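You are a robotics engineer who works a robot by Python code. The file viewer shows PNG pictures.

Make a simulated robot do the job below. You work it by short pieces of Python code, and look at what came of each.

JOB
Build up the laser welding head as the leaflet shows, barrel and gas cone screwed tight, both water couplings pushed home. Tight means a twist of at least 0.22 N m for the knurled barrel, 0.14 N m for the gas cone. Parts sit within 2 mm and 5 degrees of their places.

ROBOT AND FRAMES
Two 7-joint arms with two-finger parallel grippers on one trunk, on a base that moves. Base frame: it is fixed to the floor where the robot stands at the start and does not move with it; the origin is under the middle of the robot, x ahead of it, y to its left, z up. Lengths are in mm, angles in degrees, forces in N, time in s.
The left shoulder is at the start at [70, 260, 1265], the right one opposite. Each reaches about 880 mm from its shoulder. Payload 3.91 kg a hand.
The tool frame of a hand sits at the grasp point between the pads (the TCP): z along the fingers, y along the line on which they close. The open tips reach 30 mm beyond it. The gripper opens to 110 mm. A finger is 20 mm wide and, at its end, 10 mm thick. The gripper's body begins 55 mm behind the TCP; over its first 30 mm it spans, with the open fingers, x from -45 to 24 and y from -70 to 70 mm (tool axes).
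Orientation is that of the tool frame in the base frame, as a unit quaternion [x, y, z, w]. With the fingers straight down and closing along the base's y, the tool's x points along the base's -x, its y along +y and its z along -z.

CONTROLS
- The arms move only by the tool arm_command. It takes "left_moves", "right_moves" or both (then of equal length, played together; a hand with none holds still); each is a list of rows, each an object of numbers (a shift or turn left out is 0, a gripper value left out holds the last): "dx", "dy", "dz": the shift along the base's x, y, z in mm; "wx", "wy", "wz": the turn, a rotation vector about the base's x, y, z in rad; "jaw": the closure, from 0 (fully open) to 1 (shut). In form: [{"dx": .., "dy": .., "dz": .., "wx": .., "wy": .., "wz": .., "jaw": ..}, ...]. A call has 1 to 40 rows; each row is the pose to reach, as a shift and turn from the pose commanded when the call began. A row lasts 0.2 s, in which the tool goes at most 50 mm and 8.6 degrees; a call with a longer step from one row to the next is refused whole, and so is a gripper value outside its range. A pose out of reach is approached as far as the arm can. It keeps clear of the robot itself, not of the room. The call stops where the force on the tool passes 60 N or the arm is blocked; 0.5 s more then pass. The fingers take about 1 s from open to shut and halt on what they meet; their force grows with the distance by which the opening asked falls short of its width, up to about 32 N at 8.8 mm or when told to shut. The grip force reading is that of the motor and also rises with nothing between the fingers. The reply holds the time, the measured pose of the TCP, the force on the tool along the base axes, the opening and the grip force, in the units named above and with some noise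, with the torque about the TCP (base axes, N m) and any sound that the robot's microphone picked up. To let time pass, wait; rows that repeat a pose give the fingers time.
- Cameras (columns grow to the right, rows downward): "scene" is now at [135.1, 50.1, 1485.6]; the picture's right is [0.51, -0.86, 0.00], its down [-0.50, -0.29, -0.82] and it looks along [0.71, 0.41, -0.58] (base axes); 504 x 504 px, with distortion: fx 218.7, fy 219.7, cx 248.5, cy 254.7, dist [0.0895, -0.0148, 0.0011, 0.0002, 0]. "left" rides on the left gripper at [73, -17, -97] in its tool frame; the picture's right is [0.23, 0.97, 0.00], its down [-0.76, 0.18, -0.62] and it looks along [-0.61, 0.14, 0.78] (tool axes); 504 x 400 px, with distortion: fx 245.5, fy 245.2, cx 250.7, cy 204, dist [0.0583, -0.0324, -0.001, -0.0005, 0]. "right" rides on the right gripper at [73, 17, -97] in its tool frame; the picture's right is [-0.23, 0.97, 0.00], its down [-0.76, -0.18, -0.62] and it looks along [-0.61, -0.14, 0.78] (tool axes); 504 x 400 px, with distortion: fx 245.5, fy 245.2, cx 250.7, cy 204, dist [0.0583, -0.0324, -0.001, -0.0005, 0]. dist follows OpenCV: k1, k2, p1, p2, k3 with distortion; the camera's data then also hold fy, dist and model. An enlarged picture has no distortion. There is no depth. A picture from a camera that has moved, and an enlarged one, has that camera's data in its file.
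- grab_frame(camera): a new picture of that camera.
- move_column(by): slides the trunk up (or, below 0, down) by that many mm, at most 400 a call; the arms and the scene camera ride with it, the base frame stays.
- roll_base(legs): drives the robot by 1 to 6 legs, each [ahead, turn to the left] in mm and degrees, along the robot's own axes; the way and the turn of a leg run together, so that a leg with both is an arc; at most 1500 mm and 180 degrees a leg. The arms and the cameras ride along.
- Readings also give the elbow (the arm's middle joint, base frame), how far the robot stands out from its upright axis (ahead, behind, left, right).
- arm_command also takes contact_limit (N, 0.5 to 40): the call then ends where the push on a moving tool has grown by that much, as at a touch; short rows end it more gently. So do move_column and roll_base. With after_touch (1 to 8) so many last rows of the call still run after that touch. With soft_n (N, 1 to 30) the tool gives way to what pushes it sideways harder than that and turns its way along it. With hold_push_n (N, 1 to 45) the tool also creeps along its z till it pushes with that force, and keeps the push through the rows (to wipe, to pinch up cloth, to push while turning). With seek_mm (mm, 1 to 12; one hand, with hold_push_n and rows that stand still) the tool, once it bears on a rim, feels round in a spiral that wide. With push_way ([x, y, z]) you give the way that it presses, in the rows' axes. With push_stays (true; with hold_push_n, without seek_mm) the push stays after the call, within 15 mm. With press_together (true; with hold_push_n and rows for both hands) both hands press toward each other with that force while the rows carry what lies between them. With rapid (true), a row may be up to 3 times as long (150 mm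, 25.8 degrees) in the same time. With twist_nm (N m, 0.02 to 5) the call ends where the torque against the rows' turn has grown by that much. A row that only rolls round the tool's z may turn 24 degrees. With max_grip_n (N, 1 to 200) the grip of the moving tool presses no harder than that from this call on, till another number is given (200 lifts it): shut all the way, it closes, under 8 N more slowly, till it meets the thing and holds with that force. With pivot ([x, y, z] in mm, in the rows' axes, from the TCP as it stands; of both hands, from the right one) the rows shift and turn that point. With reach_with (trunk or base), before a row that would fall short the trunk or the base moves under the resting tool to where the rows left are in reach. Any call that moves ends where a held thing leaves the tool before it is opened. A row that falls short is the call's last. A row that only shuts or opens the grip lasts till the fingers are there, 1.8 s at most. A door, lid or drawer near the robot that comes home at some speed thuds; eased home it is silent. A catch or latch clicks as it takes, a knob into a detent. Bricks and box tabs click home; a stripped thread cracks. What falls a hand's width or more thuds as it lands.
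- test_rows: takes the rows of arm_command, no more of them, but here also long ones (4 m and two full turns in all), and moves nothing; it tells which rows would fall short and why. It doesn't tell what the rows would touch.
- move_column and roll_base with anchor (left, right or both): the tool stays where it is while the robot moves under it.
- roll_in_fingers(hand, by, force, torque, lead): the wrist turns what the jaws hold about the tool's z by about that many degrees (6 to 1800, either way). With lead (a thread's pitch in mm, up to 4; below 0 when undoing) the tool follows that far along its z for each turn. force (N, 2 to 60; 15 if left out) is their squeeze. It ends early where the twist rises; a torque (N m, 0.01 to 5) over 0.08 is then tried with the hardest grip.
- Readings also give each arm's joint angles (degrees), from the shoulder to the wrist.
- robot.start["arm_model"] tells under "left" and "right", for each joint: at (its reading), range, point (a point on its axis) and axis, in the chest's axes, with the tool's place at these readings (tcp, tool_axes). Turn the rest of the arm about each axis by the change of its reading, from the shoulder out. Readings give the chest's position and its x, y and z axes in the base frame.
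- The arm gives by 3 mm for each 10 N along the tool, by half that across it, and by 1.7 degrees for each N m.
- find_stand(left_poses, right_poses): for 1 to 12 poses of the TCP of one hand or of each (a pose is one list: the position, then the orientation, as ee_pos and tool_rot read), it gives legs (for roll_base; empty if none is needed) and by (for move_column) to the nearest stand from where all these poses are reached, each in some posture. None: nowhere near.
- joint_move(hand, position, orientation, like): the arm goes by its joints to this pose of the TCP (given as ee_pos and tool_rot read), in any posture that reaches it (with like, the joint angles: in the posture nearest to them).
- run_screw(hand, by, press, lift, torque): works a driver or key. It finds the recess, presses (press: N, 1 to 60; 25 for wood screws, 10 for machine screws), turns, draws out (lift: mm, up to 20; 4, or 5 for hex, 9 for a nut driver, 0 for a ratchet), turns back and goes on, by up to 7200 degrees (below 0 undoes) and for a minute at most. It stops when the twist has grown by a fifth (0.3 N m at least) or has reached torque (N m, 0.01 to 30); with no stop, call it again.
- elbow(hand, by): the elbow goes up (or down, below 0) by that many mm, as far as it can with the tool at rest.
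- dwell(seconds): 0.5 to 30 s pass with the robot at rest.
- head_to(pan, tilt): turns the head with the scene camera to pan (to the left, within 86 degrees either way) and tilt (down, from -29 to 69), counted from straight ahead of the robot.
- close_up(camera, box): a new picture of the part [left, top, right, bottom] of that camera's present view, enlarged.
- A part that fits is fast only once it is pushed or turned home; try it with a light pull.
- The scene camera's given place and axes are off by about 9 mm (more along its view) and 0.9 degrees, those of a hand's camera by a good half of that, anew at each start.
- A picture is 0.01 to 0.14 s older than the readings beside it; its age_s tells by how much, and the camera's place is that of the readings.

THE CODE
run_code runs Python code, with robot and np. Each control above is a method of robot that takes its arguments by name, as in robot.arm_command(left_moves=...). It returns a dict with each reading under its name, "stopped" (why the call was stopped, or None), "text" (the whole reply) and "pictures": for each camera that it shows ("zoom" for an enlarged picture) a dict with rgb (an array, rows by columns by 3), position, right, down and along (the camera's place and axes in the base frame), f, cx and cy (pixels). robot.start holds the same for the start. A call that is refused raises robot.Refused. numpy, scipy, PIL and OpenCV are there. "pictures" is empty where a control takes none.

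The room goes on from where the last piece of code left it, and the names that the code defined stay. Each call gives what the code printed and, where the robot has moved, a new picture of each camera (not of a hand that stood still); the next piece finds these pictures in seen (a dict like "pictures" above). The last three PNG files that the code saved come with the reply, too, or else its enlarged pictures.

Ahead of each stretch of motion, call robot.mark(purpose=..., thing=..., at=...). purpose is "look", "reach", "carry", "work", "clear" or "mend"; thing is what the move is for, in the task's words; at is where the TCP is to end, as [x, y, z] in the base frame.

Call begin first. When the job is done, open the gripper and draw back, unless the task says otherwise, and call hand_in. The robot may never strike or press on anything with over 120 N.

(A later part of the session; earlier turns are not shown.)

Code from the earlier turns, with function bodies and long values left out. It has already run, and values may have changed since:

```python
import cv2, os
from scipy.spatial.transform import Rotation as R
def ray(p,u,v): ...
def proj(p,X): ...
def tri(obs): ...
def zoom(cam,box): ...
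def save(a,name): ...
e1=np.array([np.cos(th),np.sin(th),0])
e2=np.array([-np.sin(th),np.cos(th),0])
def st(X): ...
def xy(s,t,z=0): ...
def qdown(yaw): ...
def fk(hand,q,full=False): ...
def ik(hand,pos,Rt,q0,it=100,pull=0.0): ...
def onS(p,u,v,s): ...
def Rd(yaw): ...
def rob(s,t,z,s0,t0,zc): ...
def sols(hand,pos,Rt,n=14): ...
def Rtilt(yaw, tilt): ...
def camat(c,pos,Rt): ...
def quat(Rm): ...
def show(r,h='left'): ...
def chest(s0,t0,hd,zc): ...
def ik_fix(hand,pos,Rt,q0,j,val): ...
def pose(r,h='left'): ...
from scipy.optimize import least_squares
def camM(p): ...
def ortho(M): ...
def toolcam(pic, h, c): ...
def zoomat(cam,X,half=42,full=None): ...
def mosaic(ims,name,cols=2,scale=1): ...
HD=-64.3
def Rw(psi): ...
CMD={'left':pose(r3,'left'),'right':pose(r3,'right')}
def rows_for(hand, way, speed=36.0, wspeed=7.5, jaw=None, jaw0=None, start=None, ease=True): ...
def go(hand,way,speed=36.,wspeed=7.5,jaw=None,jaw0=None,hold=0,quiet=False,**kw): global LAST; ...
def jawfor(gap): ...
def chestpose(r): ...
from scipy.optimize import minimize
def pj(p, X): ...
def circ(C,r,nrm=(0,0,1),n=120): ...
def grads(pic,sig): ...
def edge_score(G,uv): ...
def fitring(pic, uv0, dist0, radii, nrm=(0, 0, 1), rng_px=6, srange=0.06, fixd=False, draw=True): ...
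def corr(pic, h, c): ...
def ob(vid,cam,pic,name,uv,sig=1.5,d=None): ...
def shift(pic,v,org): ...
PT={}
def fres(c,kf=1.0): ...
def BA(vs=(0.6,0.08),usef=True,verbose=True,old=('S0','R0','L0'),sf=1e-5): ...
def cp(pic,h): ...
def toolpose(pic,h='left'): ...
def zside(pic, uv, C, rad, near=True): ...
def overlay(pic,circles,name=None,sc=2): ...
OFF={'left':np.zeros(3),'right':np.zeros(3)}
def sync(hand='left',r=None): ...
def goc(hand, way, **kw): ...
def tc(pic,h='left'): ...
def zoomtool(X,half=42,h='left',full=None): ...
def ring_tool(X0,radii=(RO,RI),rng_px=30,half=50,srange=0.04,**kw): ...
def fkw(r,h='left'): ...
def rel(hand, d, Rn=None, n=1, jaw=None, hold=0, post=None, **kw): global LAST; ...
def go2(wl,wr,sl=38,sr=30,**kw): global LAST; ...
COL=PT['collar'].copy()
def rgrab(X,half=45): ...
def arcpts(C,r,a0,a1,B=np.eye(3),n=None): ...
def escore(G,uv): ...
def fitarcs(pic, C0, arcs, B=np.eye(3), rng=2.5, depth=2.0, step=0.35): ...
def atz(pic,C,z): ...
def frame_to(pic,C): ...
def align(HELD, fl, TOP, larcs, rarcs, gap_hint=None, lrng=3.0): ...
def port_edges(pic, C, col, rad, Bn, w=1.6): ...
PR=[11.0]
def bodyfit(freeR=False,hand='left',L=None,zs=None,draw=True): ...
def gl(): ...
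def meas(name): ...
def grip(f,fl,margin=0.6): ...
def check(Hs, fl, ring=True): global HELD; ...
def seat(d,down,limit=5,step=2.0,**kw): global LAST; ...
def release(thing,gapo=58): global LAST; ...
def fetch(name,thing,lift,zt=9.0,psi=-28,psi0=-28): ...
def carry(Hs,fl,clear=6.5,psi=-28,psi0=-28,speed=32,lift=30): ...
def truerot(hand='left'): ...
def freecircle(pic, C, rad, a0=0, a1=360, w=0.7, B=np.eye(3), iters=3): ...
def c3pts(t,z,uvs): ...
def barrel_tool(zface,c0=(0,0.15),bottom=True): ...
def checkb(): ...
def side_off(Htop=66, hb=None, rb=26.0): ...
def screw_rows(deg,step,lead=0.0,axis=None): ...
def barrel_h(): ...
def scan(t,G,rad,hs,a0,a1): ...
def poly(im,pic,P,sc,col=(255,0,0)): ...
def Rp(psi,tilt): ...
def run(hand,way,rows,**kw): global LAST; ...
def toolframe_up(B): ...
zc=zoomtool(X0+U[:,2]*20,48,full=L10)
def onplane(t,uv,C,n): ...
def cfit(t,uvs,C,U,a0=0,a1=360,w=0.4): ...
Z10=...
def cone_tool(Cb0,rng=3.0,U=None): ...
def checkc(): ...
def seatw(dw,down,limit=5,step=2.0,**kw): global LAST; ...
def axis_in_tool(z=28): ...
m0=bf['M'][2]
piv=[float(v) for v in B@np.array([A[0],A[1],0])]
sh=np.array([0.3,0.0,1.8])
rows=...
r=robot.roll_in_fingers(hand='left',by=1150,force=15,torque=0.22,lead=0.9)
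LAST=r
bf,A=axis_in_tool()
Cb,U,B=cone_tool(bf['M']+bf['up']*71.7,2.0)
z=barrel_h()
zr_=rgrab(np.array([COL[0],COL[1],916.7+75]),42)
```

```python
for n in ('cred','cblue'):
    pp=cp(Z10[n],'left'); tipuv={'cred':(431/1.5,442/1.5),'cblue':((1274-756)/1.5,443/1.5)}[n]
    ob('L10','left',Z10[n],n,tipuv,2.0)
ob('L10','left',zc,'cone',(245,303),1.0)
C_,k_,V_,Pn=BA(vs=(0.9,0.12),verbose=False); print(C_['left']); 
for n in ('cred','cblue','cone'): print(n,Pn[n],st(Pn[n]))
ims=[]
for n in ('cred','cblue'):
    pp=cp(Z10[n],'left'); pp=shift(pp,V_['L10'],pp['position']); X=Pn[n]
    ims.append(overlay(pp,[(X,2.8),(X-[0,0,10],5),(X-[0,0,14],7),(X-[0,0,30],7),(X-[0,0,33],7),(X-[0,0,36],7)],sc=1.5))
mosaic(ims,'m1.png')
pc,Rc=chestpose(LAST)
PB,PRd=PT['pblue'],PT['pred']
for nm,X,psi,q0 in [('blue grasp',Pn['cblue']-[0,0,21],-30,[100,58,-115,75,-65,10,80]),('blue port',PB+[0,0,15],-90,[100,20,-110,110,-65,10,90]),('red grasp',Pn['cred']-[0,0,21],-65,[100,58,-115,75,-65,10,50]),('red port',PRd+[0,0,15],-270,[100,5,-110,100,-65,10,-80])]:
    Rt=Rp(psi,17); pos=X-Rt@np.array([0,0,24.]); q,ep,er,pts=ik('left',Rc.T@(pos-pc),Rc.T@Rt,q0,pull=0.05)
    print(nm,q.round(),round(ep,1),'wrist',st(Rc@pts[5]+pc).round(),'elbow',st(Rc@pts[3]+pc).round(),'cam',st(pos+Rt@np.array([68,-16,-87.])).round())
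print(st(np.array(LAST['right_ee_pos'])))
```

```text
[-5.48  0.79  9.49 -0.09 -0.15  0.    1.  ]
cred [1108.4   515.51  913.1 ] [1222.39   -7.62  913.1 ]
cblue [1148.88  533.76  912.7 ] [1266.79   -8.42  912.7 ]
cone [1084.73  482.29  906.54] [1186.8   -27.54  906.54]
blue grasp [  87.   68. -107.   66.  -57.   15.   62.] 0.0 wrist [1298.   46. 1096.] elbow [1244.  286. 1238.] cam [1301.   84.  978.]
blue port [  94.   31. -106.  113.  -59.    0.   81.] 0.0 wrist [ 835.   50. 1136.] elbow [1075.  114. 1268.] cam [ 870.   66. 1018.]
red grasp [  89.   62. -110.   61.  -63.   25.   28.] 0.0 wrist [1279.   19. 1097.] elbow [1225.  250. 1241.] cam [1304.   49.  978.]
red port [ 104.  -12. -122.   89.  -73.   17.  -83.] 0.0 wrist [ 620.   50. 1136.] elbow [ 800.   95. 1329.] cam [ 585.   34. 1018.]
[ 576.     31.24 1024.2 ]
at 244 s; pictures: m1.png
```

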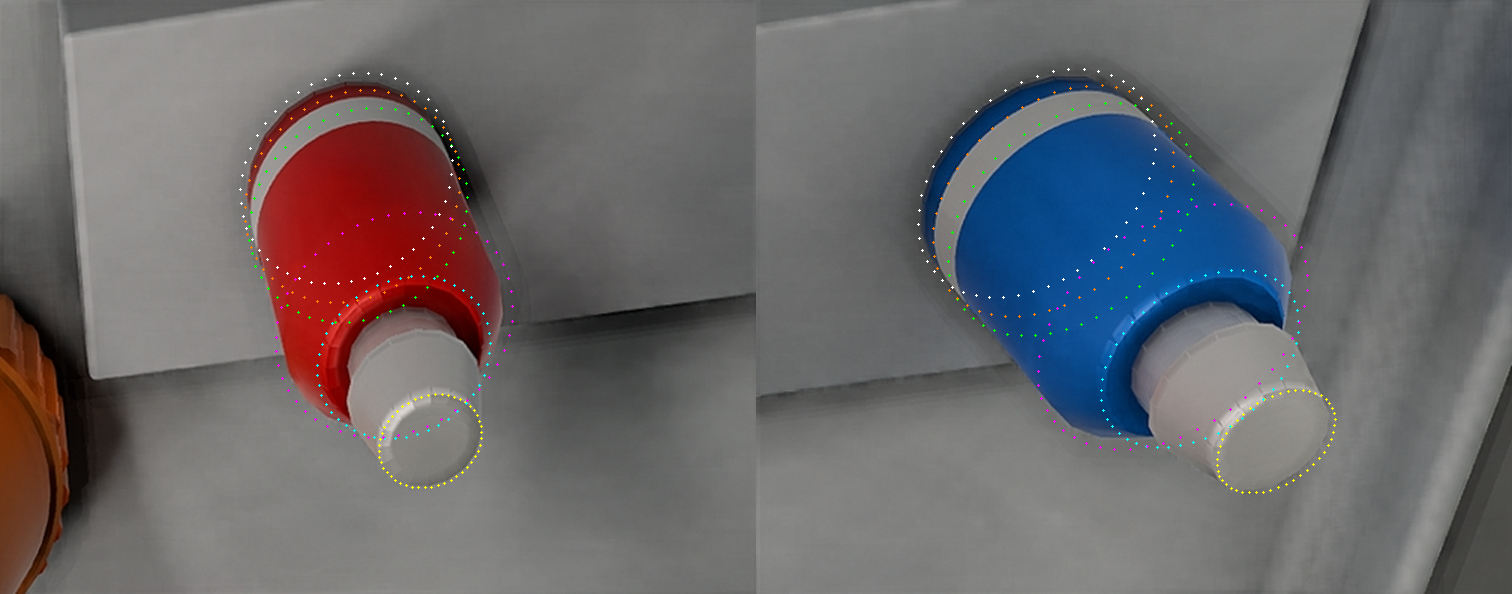

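```python
PT['cred'],PT['cblue']=Pn['cred'].copy(),Pn['cblue'].copy()
truerot(); OFF['left']=np.zeros(3); CMD['left']=(0.5*(pose(LAST)[0]+toolpose(gl())[0]),CMD['left'][1]); CMD['right']=pose(LAST,'right')
Bc=CMD['left'][1]; psi0=np.degrees(np.arctan2(-Bc[1,0],-Bc[0,0]))-HD; psi0=psi0-360 if psi0>0 else psi0; print(psi0)
TILT=17; Rb=Rp(-38,TILT); GP=np.array([0,0.15,24.])
gb=PT['cblue']-[0,0,20.5]-Rb@GP; pre=gb+[0,0,12]-Rb[:,2]*22
p0=CMD['left'][0].copy(); s0_=st(p0)
way=[(p0+[0,0,30],Rp(psi0,0)),(xy(s0_[0]+30,s0_[1]+18,1078),Rp(psi0+15,0)),(xy(900,70,1060),Rp(-150,2)),(xy(1080,65,1015),Rp(-90,9)),(xy(1240,30,968),Rp(-44,TILT)),(pre,Rb)]
a=rows_for('left',way,36,8.0)
for i,w in enumerate(a):
    if i>=5: w['jaw']=float(np.interp(i,[5,14],[jawfor(45),jawfor(29)]))
a.append(dict(a[-1]))
pr=CMD['right'][0]-e1*118+[0,0,5]; b=rows_for('right',[(pr,CMD['right'][1])],speed=14); b+=[dict(b[-1]) for _ in range(len(a)-len(b))]
print(len(a),robot.test_rows(left_moves=a,right_moves=b)['text'])
robot.mark(purpose='reach',thing='blue water coupling',at=[float(v) for v in gb])
r=run('left',way,a,right_moves=b); show(r,'right'); CMD['right']=(pr,CMD['right'][1])
L11=gl(); p,B=toolpose(L11); U=toolframe_up(B); up=U[:,2]; X0=B.T@(PT['cblue']-p); print(X0)
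zq=zoomtool(X0-up*18,48,full=L11)
save(overlay(tc(zq),[(X0,2.8,up),(X0-up*30.5,6.5,up),(X0-up*34,6.5,up),(X0-up*36,6.5,up)]),'m1.png')
```

```text
-233.51164598604413
29 left hand would fall short: row 25, 26, 27, 28, 29 (row 25: joint 3, 7 at its end (1 is at the shoulder); short by 11.0 mm and 121.0 degrees; another posture of the arm reaches the last pose; with reach_with the robot looks for a place from which the rows are in reach)
t 250.6 stopped None
left pos [1155.3, 549.2, 950.5] rot [0.772, 0.618, -0.116, 0.092] F [0.4, 0.5, 0.4] T [-0.02, 0.01, -0.02] gap 29.4 gf 0.1
   q [101.5, 67.2, -122.1, 65.2, -57.9, 23.4, 54.9] elbow [1001.8, 786.9, 1267.1]
   extra: ["left joints allow a turn about the tool's z of: [230.0, -130.0]", "right joints allow a turn about the tool's z of: [110.0, -240.0]"]
   cam-TCP [1155.44  549.32  950.89] miss [3.84 2.39 2.69] tilt [-0.06  0.04 -0.41] elbow [1242.   283.3 1267.1]
t 250.6 stopped None
right pos [400.0, 224.4, 1029.5] rot [-0.199, 0.884, 0.092, 0.412] F [0.4, 0.7, -0.6] T [0.0, 0.0, -0.03] gap 109.7 gf 0.1
   q [103.8, 52.9, -121.4, 112.9, -22.8, 23.8, 67.9] elbow [-0.3, 225.4, 1294.9]
   extra: ["left joints allow a turn about the tool's z of: [230.0, -130.0]", "right joints allow a turn about the tool's z of: [110.0, -240.0]"]
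[-4.69 -2.95 41.38]
at 251 s; pictures: scene, right, left, m1.png
```

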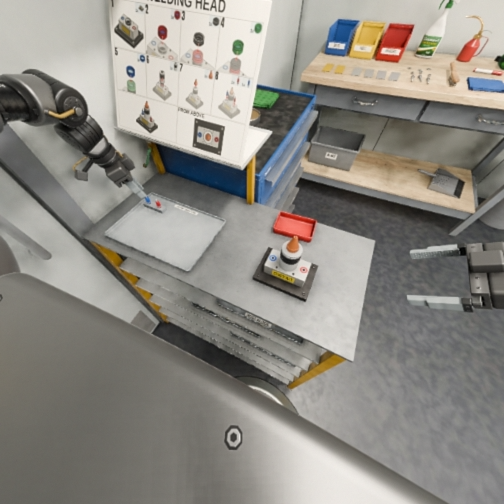

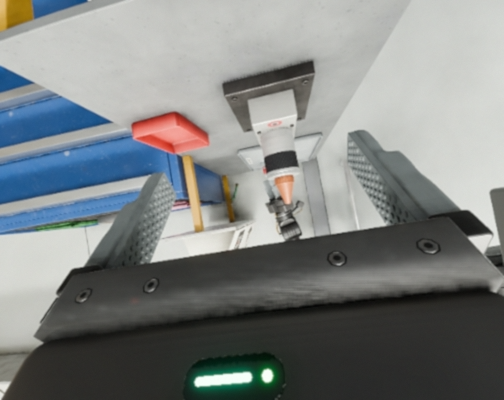

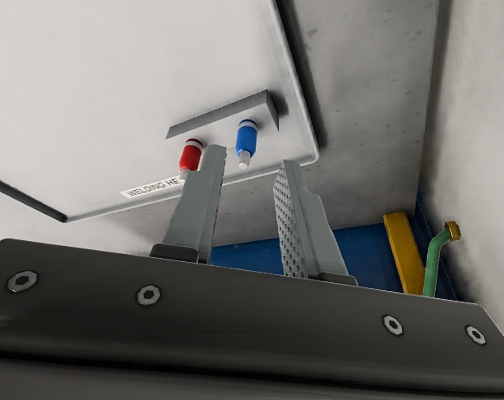

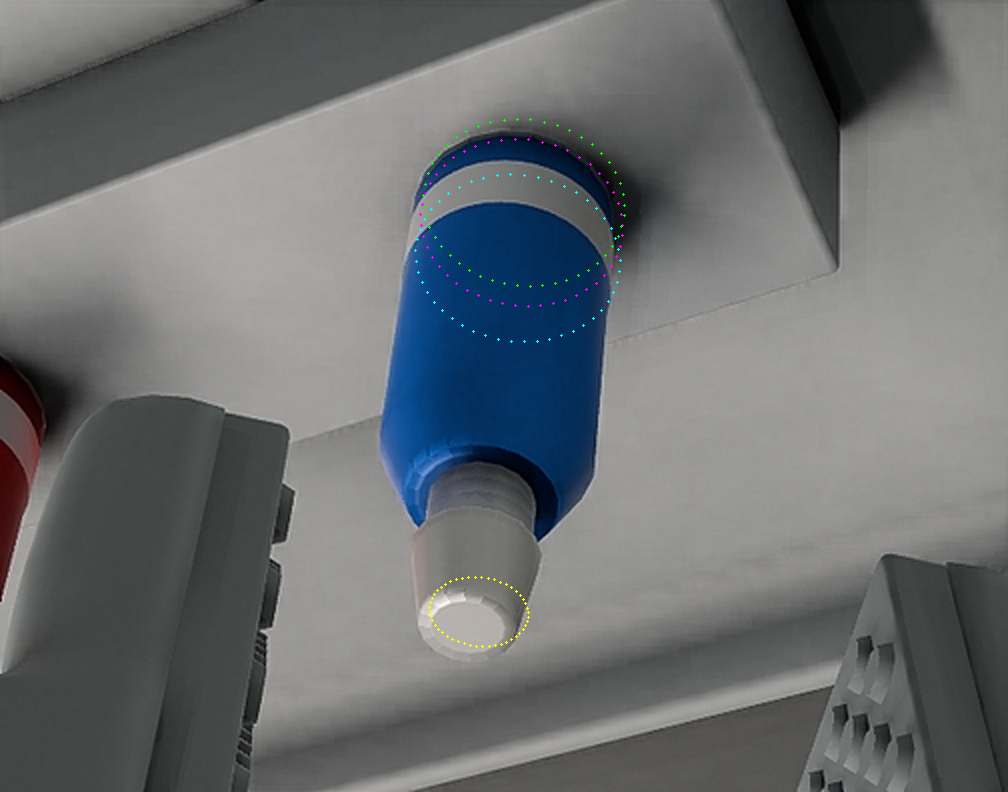

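```python
t=tc(zq)
ft=fitarcs(t,X0,[(0,2.15,0,360)],U,rng=2.0,depth=0,step=0.15); Xt=ft['C']; print(Xt,freecircle(t,Xt,2.15,0,360,0.3,U)[1])
def sil(t,C,U,h0,h1,rad=6.5,G=None,w=2.0):
    # body silhouettes between h0 and h1 above C: returns the azimuth of the axis and R/distance
    G=G or grads(t,0.8); o=U.T@(t['position']-C); out=[]
    D=np.linalg.norm(o[:2]); a0=np.arctan2(-o[1],-o[0])
    for sg in (1,-1):
        best=[]
        for dy in np.arange(rad-w,rad+w,0.02):
            a=a0+sg*np.arcsin(dy/D); P=o[:2]+np.array([np.cos(a),np.sin(a)])*np.sqrt(D*D-dy*dy)
            Q=np.array([C+U@np.array([P[0],P[1],h]) for h in np.linspace(h0,h1,30)]); best.append((escore(G,pj(t,Q)).mean(),dy))
        out.append(max(best)[1])
    return (out[0]-out[1])/2,(out[0]+out[1])/2
print('upper',sil(t,Xt,U,-22,-16),'lower',sil(t,Xt,U,-30,-24))
G=grads(zq,0.8); hs=np.arange(-40,-24,0.05); Uc=U@frame_to(dict(position=U.T@t['position']),U.T@Xt)
sc=np.array([escore(G,pj(t,arcpts(Xt+up*h,6.5,-65,65,Uc))).mean() for h in hs])
print([(round(float(hs[i]),2),round(float(sc[i]),1)) for i in sorted([i for i in range(1,len(hs)-1) if sc[i]>sc[i-1] and sc[i]>=sc[i+1]],key=lambda i:-sc[i])[:4]])
print('by ee',pose(LAST)[1].T@(PT['cblue']-pose(LAST)[0]))
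```

```text
[-5.53 -3.36 40.96] 2.1033052263032666
upper (np.float64(-0.06999999999999851), np.float64(6.469999999999958)) lower (np.float64(-0.03999999999999915), np.float64(6.479999999999958))
[(-33.3, 7.6), (-29.25, 7.4), (-36.1, 5.2), (-37.05, 2.7)]
by ee [-4.68 -2.83 40.97]
at 251 s; pictures: none, as the robot has not moved
```

```python
def coup_tool(Xt0,U=None,rng=2.5,held=False,name='m1.png'):
    L=gl(); p,B=toolpose(L); U=toolframe_up(B) if U is None else U; up=U[:,2]
    z=zoomtool(Xt0-up*20,66,full=L); t=tc(z); Uc=U@frame_to(dict(position=U.T@t['position']),U.T@Xt0)
    f=fitarcs(t,Xt0,[(0,2.1,0,360),(-29.25,6.5,-65,65),(-33.3,6.5,-65,65)],Uc,rng=rng,depth=2.0,step=0.3); Xt=f['C']
    s1,s2=sil(t,Xt,U,-21,-16,w=0.8),sil(t,Xt,U,-33,-29,w=0.8)
    print('coupling tip in tool',Xt,'grip point',Xt-up*22,'score',round(f['s'],1),'silhouettes',np.round(s1,2),np.round(s2,2))
    save(cv2.resize(f['im'],None,fx=2,fy=2,interpolation=cv2.INTER_CUBIC),name); return Xt,U,B,z
B=toolpose(L11)[1]; dl=Xt-up*22-GP; p0=CMD['left'][0]; Rq=CMD['left'][1]
way=[(p0+B@np.array([dl[0]*0.8,dl[1]*0.8,8]),Rq),(p0+B@np.array([dl[0]*0.8,dl[1]*0.8,dl[2]-2]),Rq)]
rows=rows_for('left',way,speed=12); rows.append(dict(rows[-1])); r=run('left',way,rows)
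Xt,U,B,z=coup_tool(GP+[0,0,2]+up*22)
```

```text
t 252.1 stopped None
left pos [1145.9, 539.6, 915.5] rot [0.77, 0.621, -0.115, 0.092] F [0.5, 0.2, 0.1] T [0.03, 0.04, 0.02] gap 29.4 gf 0.1
   q [97.5, 65.8, -124.1, 66.1, -51.0, 23.0, 59.2] elbow [1002.8, 778.3, 1252.6]
   extra: ["left joints allow a turn about the tool's z of: [240.0, -120.0]"]
   cam-TCP [1146.31  539.92  916.44] miss [-0.37  1.98  2.87] tilt [-0.03  0.13  0.04] elbow [1239.23  275.09 1252.6 ]
coupling tip in tool [-4.51  2.54  3.1 ] grip point [ 1.94  2.58 24.13] score 4.9 silhouettes [0.02 6.38] [0.03 6.13]
at 252 s; pictures: scene, left, m1.png
```

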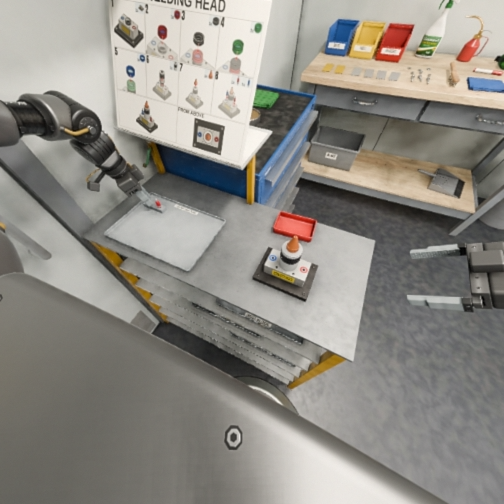

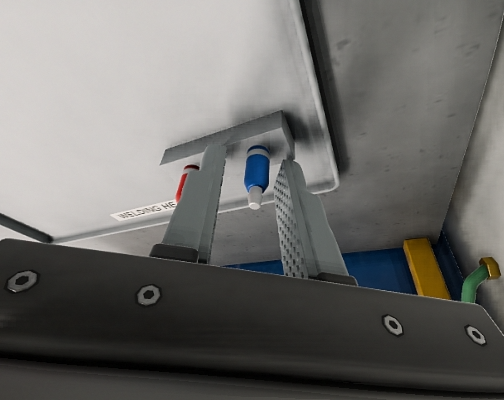

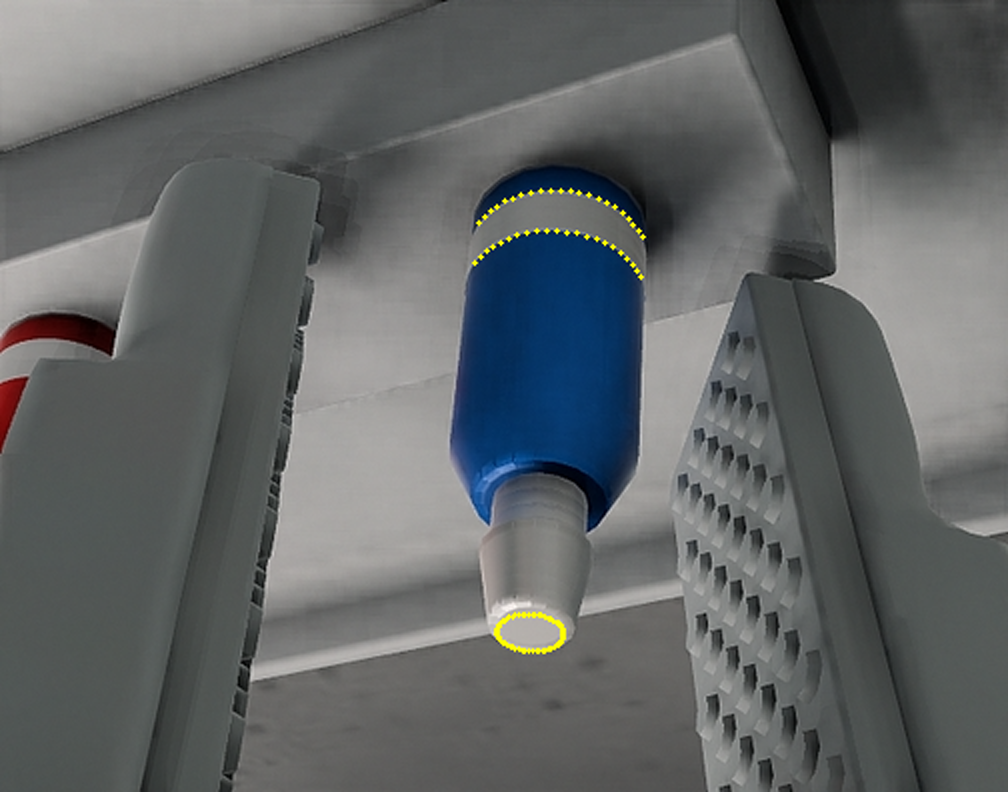

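```python
B=CMD['left'][1]
r=rel('left',B@np.array([1.0,2.1,1.4]),post=[1.0])
Xt,U,B,z=coup_tool(GP+up*22)
```

```text
t 253.0 stopped None
left pos [1149.8, 539.7, 913.9] rot [0.77, 0.621, -0.115, 0.092] F [-0.1, -0.8, 0.6] T [0.02, 0.02, 0.0] gap 11.7 gf 31.7
   q [96.9, 65.3, -124.1, 65.0, -50.7, 23.6, 58.9] elbow [1001.6, 775.5, 1254.3]
   extra: ["left joints allow a turn about the tool's z of: [240.0, -120.0]"]
   cam-TCP [1149.59  539.2   913.38] moved [ 3.28 -0.72 -3.06] asked [ 2.17  0.09 -1.63] tilt [-0.05  0.2   0.02]
coupling tip in tool [-5.56 -0.05  0.44] grip point [ 0.91  0.02 21.47] score 4.6 silhouettes [-0.07  6.53] [0.35 6.05]
at 253 s; pictures: scene, left, m1.png
```

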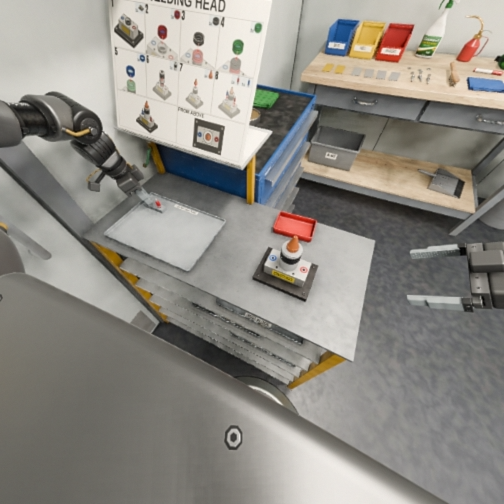

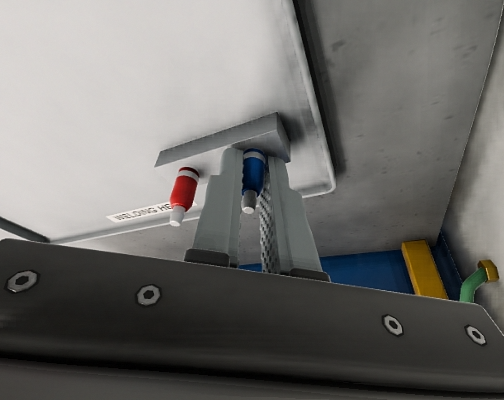

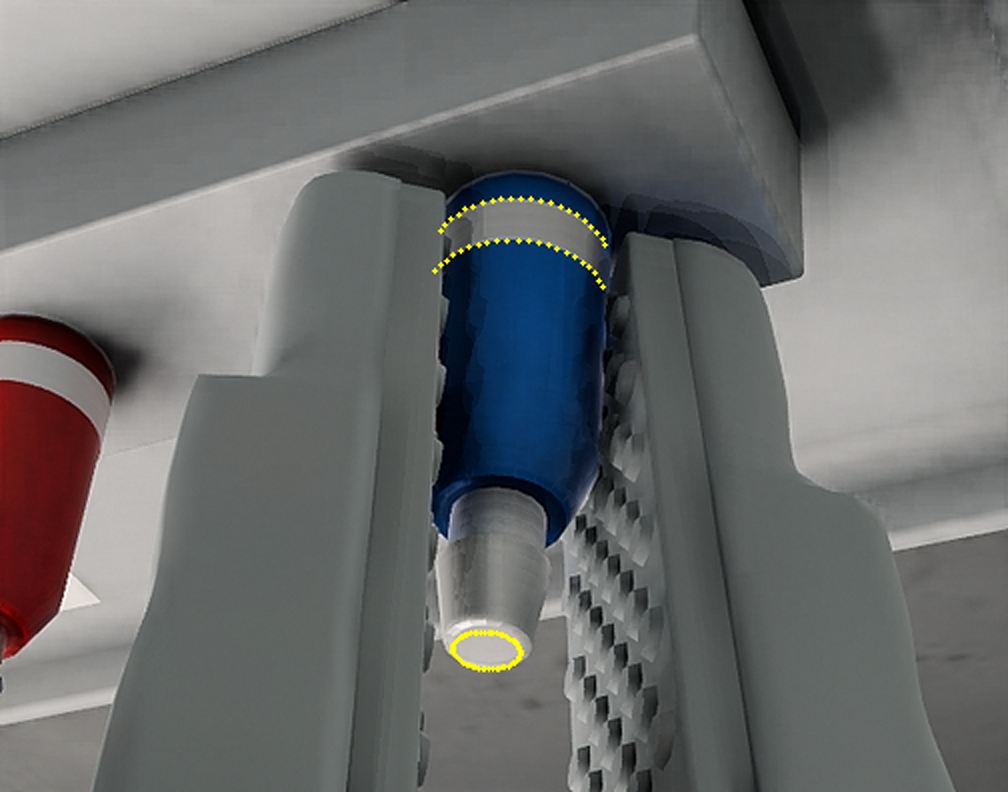

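```python
UB=U.copy(); XtB=Xt.copy()
robot.mark(purpose='carry',thing='blue water coupling',at=[float(v) for v in PT['pblue']+[0,0,36]])
r=rel('left',[0,0,24],n=4,contact_limit=20)
Xt,_,B,z=coup_tool(XtB,UB,1.0)
zst=zoomtool(Xt-UB[:,2]*40,42); save(cv2.resize(zst['rgb'],None,fx=2,fy=2,interpolation=cv2.INTER_CUBIC),'m1.png')
```

```text
t 254.4 stopped None
left pos [1149.2, 540.6, 936.9] rot [0.77, 0.621, -0.115, 0.093] F [0.1, 0.8, -0.4] T [0.04, 0.01, 0.0] gap 11.7 gf 32.1
   q [100.5, 66.2, -123.8, 66.1, -54.6, 23.3, 58.0] elbow [1002.7, 781.4, 1263.5]
   extra: ["left joints allow a turn about the tool's z of: [240.0, -120.0]"]
   cam-TCP [1148.95  541.13  937.43] moved [-0.64  1.92 24.05] asked [ 0.  0. 24.] tilt [-0.02  0.2   0.18]
coupling tip in tool [-5.52 -0.04  0.39] grip point [ 0.94  0.03 21.42] score 4.8 silhouettes [0.09 6.15] [0.19 5.89]
at 254 s; pictures: scene, left, m1.png
```

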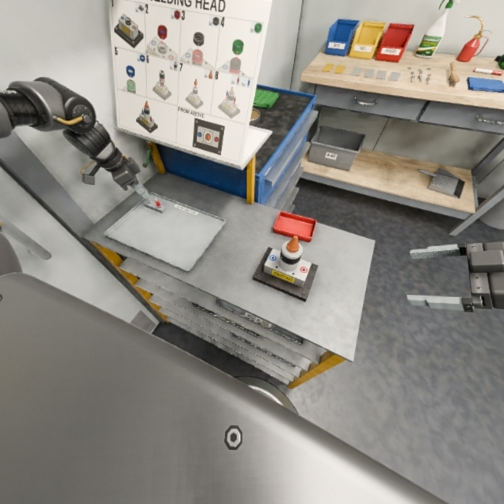

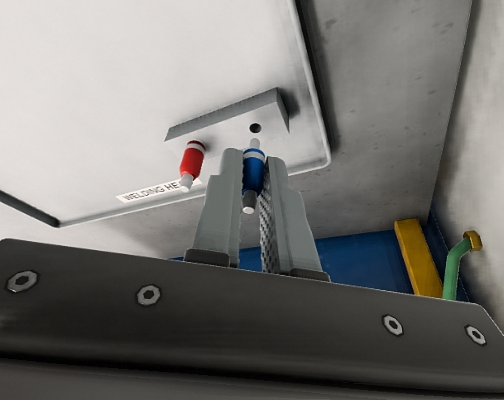

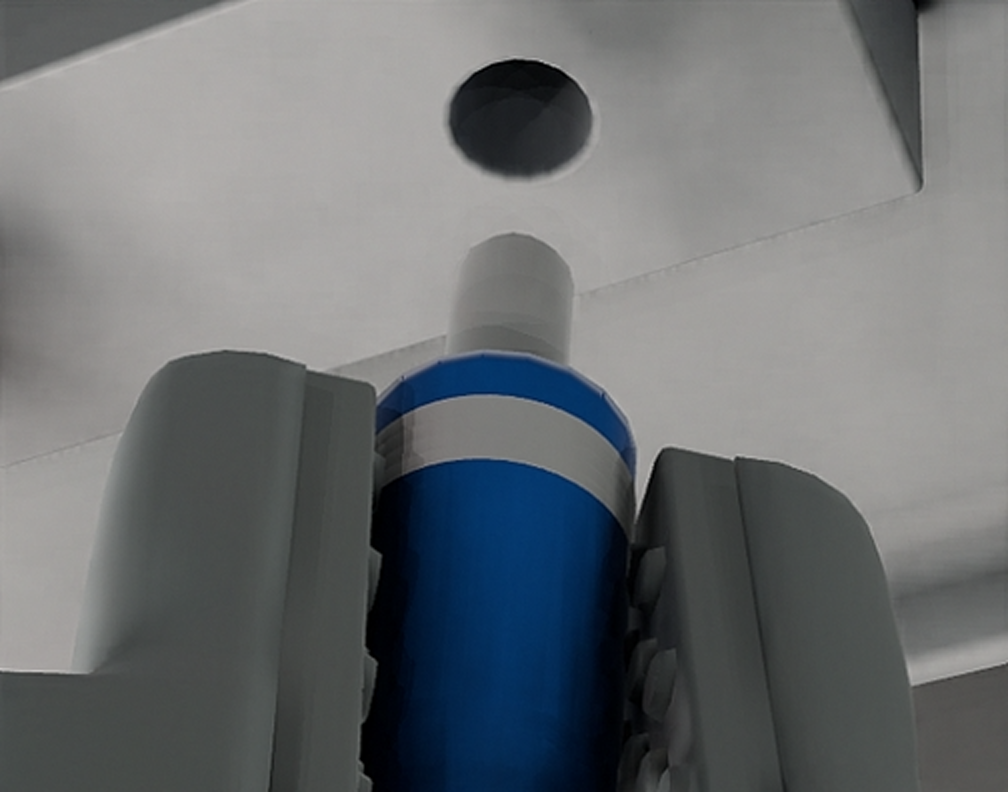

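```python
def coup_held(Xt0,U0,ygrip=0.19,verbose=True):
    # pose of the held coupling: position and lean in the tool's x-z plane, its y fixed by the pads
    L=gl(); z1=zoomtool(Xt0-U0[:,2]*20,66,full=L); z2=zoomtool(Xt0-U0[:,2]*38,42,full=L); t1,t2=tc(z1),tc(z2); G1,G2=grads(z1,0.9),grads(z2,1.0)
    P0=Xt0-U0[:,2]*22
    def mk(x):
        U=R.from_rotvec(np.radians([x[3],x[2],0])).as_matrix()@U0; P=np.array([P0[0]+x[0],ygrip,P0[2]+x[1]]); return P+U[:,2]*22,U
    def sc(x):
        Xt,U=mk(x); Uc=U@frame_to(dict(position=U.T@t1['position']),U.T@Xt); up=U[:,2]
        return -(escore(G1,pj(t1,arcpts(Xt,2.1,0,360,Uc))).mean()+sum(escore(G2,pj(t2,arcpts(Xt-up*h,6.5,-50,58,Uc))).mean() for h in (29.35,33.4)))
    best=None
    for dd in (0,0.7,1.4,2.1):
        w=P0-t1['position']; w/=np.linalg.norm(w); x=np.array([w[0]*dd,w[2]*dd,0.3*dd,0])
        s=minimize(sc,x,method='Nelder-Mead',options=dict(initial_simplex=x+np.vstack([np.zeros(4),np.diag([.15,.15,.4,.3])]),xatol=0.005,fatol=1e-4,maxiter=400))
        if verbose: print(dd,s.x,round(-s.fun,2))
        if best is None or s.fun<best.fun: best=s
    Xt,U=mk(best.x); up=U[:,2]; Uc=U@frame_to(dict(position=U.T@t1['position']),U.T@Xt)
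    return Xt,U,Uc,t2,G2
Xt,U,Uc,t2,G2=coup_held(Xt,UB); up=U[:,2]; print(Xt,up)
print('stem silhouettes',sil(t2,Xt,U,-46,-43,3.2,w=0.8))
for rad in (3.2,2.6,2.2):
    hs=np.arange(-55,-44,0.05); sc=np.array([escore(G2,pj(t2,arcpts(Xt+up*h,rad,-50,50,Uc))).mean() for h in hs]); print(rad,hs[sc.argmax()],sc.max())
save(overlay(t2,[(Xt-up*h,rr,up) for h,rr in ((29.35,6.5),(33.4,6.5),(36.2,6.5),(47.5,3.2),(49,2.4))]),'m1.png')
```

```text
0 [-0.52  0.77  0.5   0.18] 16.53
0.7 [-0.52  0.77  0.5   0.18] 16.53
1.4 [-0.76  1.21  0.96 -0.44] 16.68
2.1 [-0.83  1.32  1.08 -0.61] 16.68
[-6.64 -0.04  1.71] [-0.31 -0.01 -0.95]
stem silhouettes (np.float64(-0.1200000000000001), np.float64(2.8600000000000008))
3.2 -47.65000000000042 3.272683661773507
2.6 -48.400000000000375 3.6917882155076205
2.2 -48.90000000000035 3.9179218327041987
at 254 s; pictures: m1.png
```

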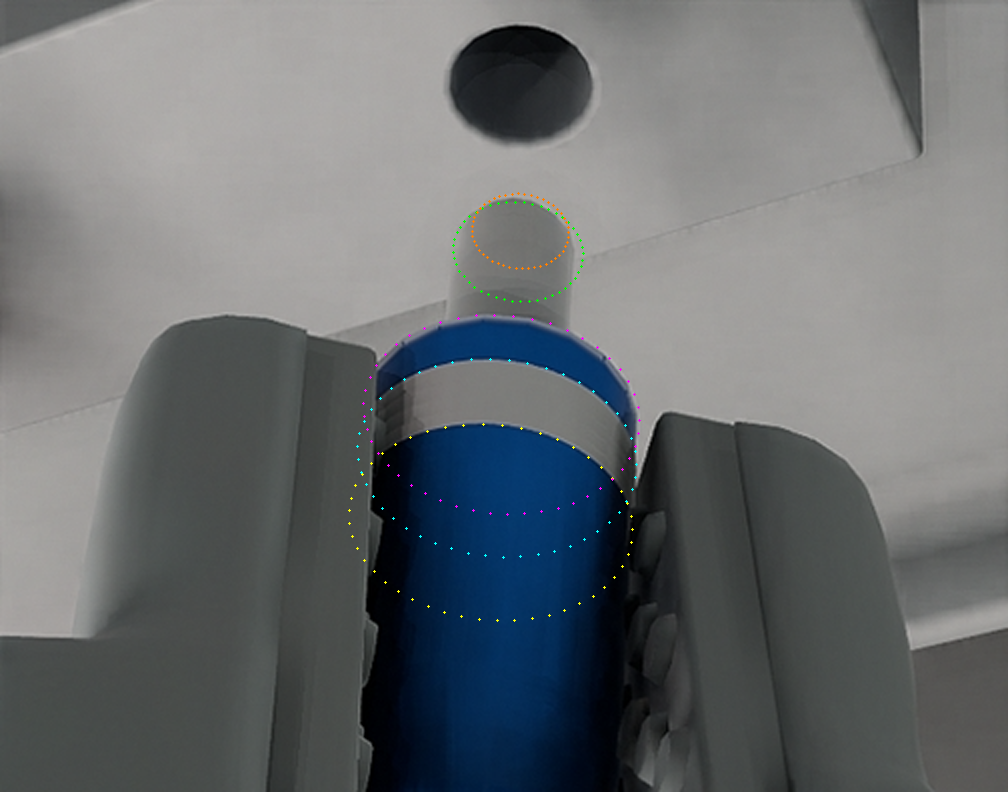

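```python
def held_model(P,lean):
    up=np.array([-np.sin(np.radians(lean)),0,-np.cos(np.radians(lean))]); return np.array(P)-up*27,up
print(np.degrees(np.arctan2(-UB[0,2],-UB[2,2])))
ST,upc=held_model([0.35,0.2,22.35],17.6); print(ST)
Rg=Rtilt(24.76-180,17.6); truerot(); Rnow=CMD['left'][1]
OFF['left']=CMD['left'][0]-0.5*(pose(LAST)[0]+toolpose(gl())[0]); print(OFF['left'])
tgt=PT['pblue']+[0,0,9]-Rg@ST; p0=CMD['left'][0]-OFF['left']
way=[(p0+e2*10+[0,0,22],Rnow),(xy(1200,50,985),Rp(-46,17.3)),(tgt+e1*120+[0,0,14],Rg),(tgt+e1*28+[0,0,10],Rg),(tgt+e1*4+[0,0,2],Rg),(tgt,Rg)]
r=goc('left',way,speed=32,hold=3)
def port_tool(name,col,hide=None):
    L=gl(); p,B=toolpose(L); p=0.5*(p+pose(LAST)[0]); Bn=B.T; x=B.T@(PT[name]-p); x0=x.copy()
    z=zoomtool(x,42,full=L); t=tc(z)
    for w in (4.0,2.0,1.0):
        E=port_edges(t,x,col,PR[0],Bn,w); D=np.array([ray(t,*uv)[1] for uv in E]); n=Bn[:,2]
        def res(C):
            X=t['position']+D*(((C-t['position'])@n)/(D@n))[:,None]; return (np.linalg.norm(X-C,axis=1)-PR[0])/0.04
        s_=least_squares(res,x,loss='cauchy'); x=s_.x
    d=B@(x-ST); print('port in tool',x,'pred',x0,'pts',len(E),'med',round(float(np.median(np.abs(s_.fun)))*0.04,3),'-> port from the stem tip (base axes)',d,'coupling lean',np.degrees(np.cross(B@upc,[0,0,1])))
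    im=overlay(t,[(x,3.5,Bn[:,2]),(ST,2.1,upc),(ST+upc*1.2,3.0,upc)])
    for u,v in E: cv2.circle(im,(int(round(2*u+.5)),int(round(2*v+.5))),1,(0,200,0),-1)
    save(im,'m1.png'); return d
d=port_tool('pblue','b')
```

```text
17.08678535849379
[ 8.51  0.2  48.09]
[-0.22 -2.84 -1.22]
t 258.6 stopped None
left pos [684.5, 375.5, 975.4] rot [0.965, 0.213, -0.149, 0.031] F [-0.7, -0.1, -0.5] T [0.04, -0.01, 0.02] gap 11.7 gf 31.9
   q [101.0, 30.2, -111.9, 113.8, -54.0, 4.9, 82.3] elbow [916.8, 563.9, 1303.9]
   extra: ["left joints allow a turn about the tool's z of: [260.0, -90.0]"]
   err [2.08 0.45 2.52] [0.23 0.   0.1 ] elbow st [1069.85  118.01 1303.9 ]
   cam-TCP [683.63 376.02 975.35] miss [ 0.98 -1.87  1.25] tilt [ 0.23 -0.02  0.  ]
port in tool [ 8.89 -3.41 57.91] pred [11.13 -2.12 58.03] pts 79 med 0.013 -> port from the stem tip (base axes) [-3.89  2.22 -9.47] coupling lean [-0.23  0.02  0.  ]
at 259 s; pictures: scene, left, m1.png
```

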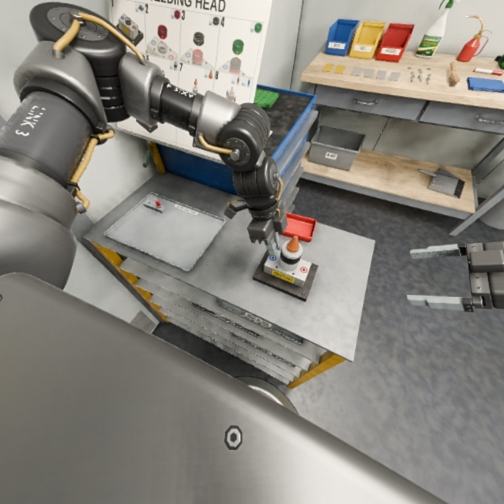

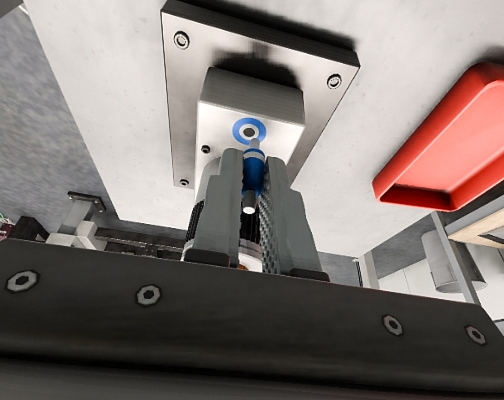

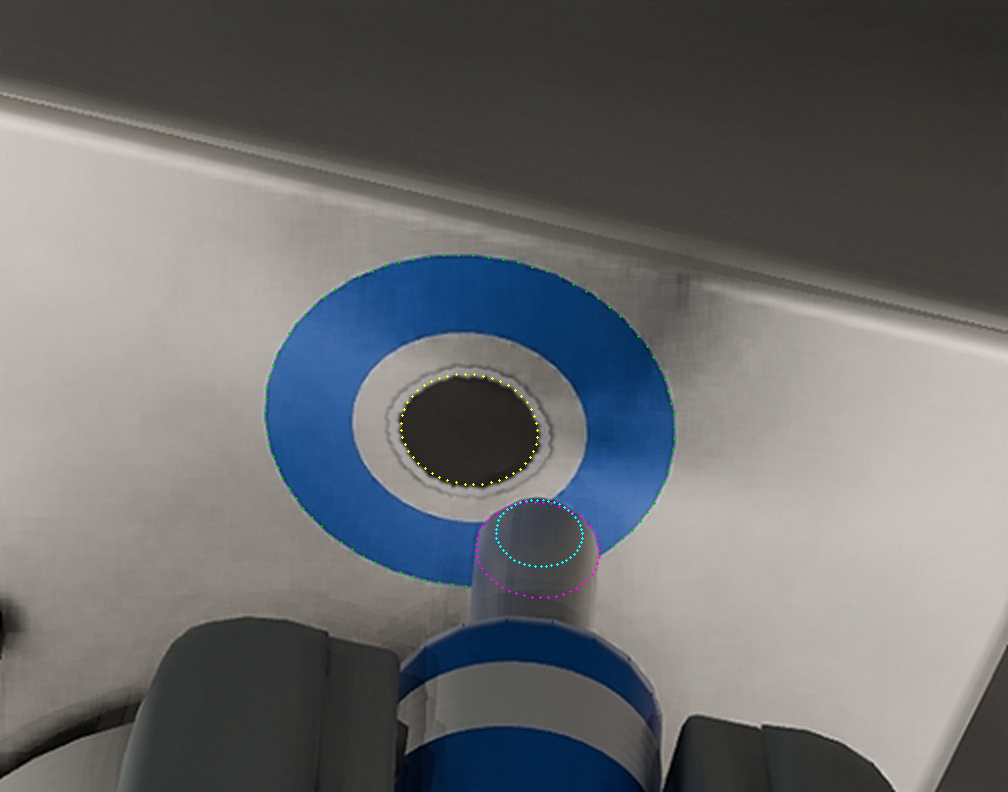

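```python
r=rel('left',[-2.8,1.7,-5.5],n=2,hold=1)
d=port_tool('pblue','b')
```

```text
t 259.4 stopped None
left pos [680.8, 377.0, 967.4] rot [0.965, 0.212, -0.148, 0.032] F [0.4, -0.1, -0.4] T [0.0, -0.03, 0.0] gap 11.7 gf 31.7
   q [100.1, 29.8, -112.0, 113.9, -53.7, 3.9, 82.5] elbow [916.7, 562.0, 1297.2]
   extra: ["left joints allow a turn about the tool's z of: [260.0, -90.0]"]
   cam-TCP [681.2  376.76 967.69] moved [-2.43  0.74 -7.67] asked [-2.8  1.7 -5.5] tilt [ 0.24  0.01 -0.09]
port in tool [ 9.77 -0.92 50.64] pred [11.    0.18 49.85] pts 78 med 0.014 -> port from the stem tip (base axes) [-0.08  1.21 -2.81] coupling lean [-0.24 -0.01  0.  ]
at 259 s; pictures: scene, left, m1.png
```

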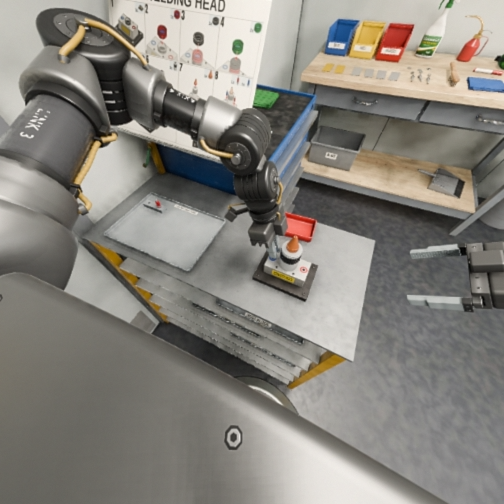

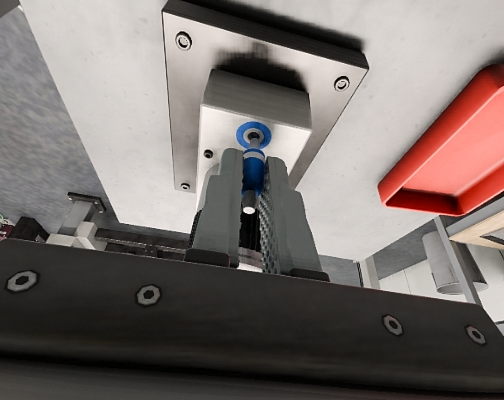

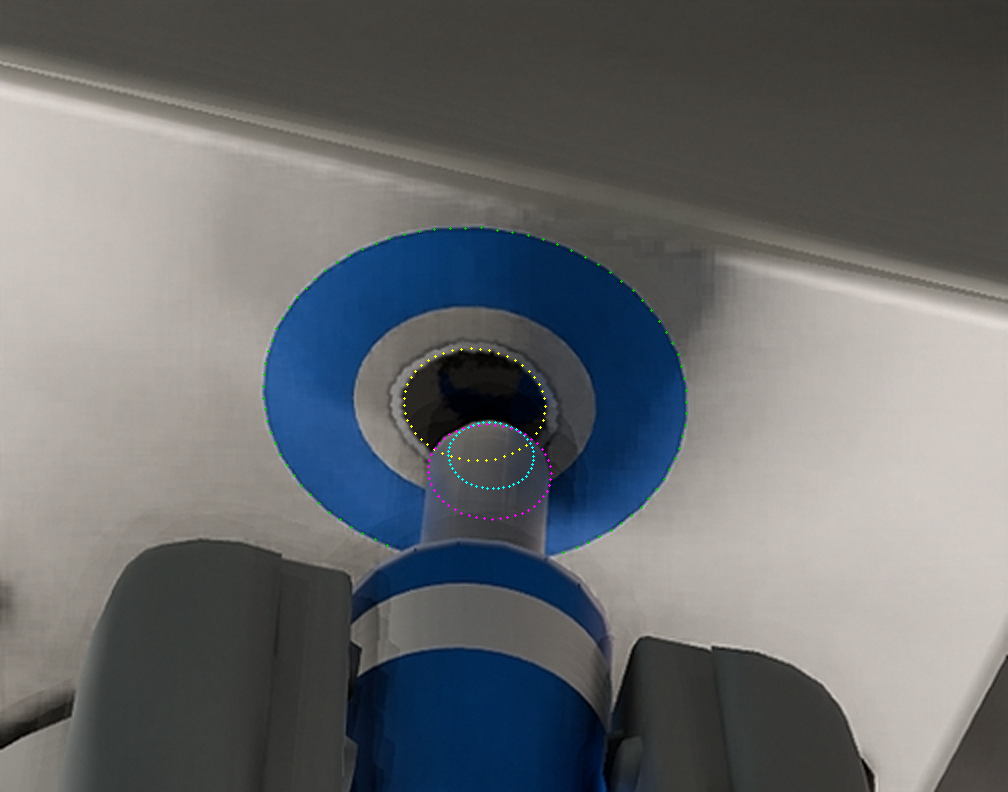

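```python
robot.mark(purpose='work',thing='blue water coupling (push it home)',at=[float(v) for v in CMD['left'][0]-[0,0,15]])
r=seatw(np.array([-0.05,1.05,0]),15.0,limit=6,step=1.9)
d=port_tool('pblue','b')
```

```text
t 261.9 stopped stopped in row 9 (left hand): the force on the tool changed by as much as was asked; the commanded pose now lies on the row's line, as far along as the tool got
left pos [682.2, 377.0, 956.6] rot [0.966, 0.212, -0.146, 0.033] F [1.0, -1.4, -1.4] T [-0.07, -0.06, -0.02] gap 11.7 gf 32.4
   q [98.9, 29.8, -112.2, 114.1, -53.5, 2.1, 82.2] elbow [920.3, 559.7, 1292.0]
   extra: ["left joints allow a turn about the tool's z of: [260.0, -90.0]", "stopped in row 9 (left hand): the force on the tool changed by as much as was asked; the commanded pose now lies on the row's line, as far along as the tool got"]
port in tool [ 6.04  0.25 41.24] pred [ 6.88  0.19 40.4 ] pts 54 med 0.015 -> port from the stem tip (base axes) [-0.27 -0.16  7.27] coupling lean [-0.    0.27  0.  ]
at 262 s; pictures: scene, left, m1.png
```

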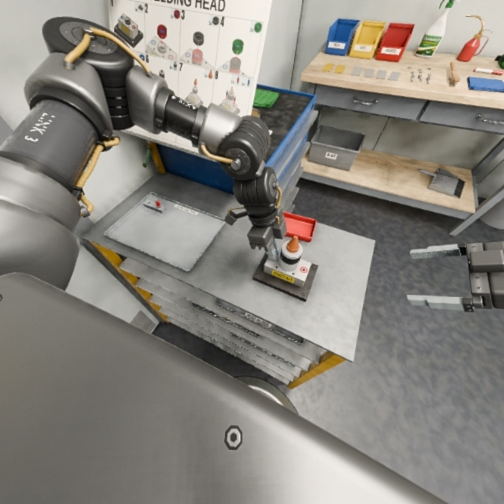

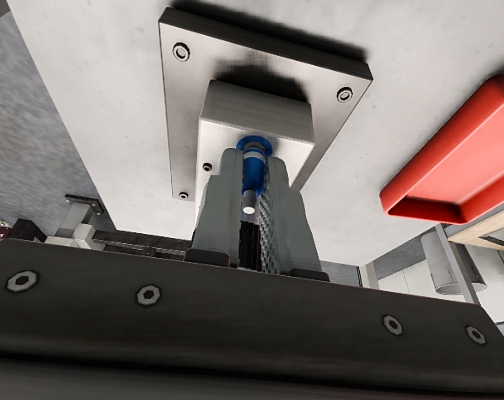

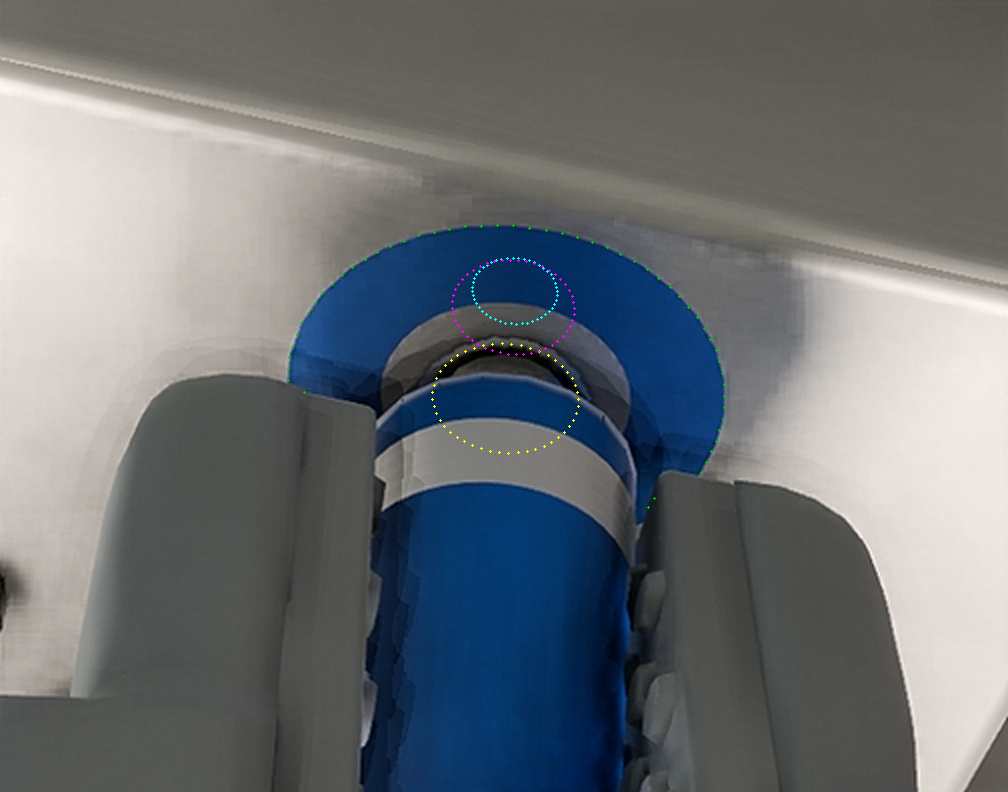

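```python
r=seatw(np.zeros(3),14.0,limit=28,step=1.4)
d=port_tool('pblue','b')
Xt2,U2,_,z=coup_tool(ST+upc*49,R.from_rotvec([0,np.radians(0.5),0]).as_matrix()@UB,2.0,name='m2.png')
```

```text
t 264.1 stopped None
left pos [680.1, 379.3, 952.9] rot [0.965, 0.212, -0.147, 0.036] F [5.7, -0.5, 19.9] T [0.05, -0.14, -0.02] gap 11.7 gf 32.1
   q [98.0, 29.8, -112.3, 113.6, -53.2, 1.4, 81.5] elbow [918.5, 560.8, 1284.3]
   extra: ["left joints allow a turn about the tool's z of: [260.0, -90.0]", 'heard: snap']
port in tool [ 4.7   0.2  35.41] pred [ 5.92  1.56 35.76] pts 40 med 0.013 -> port from the stem tip (base axes) [ 0.12  0.16 13.23] coupling lean [ 0.32  0.28 -0.  ]
coupling tip in tool [-5.95 -0.03  0.89] grip point [ 0.7   0.04 21.87] score 4.8 silhouettes [0.61 6.67] [0.39 6.09]
at 264 s; pictures: scene, left, m1.png, m2.png
```

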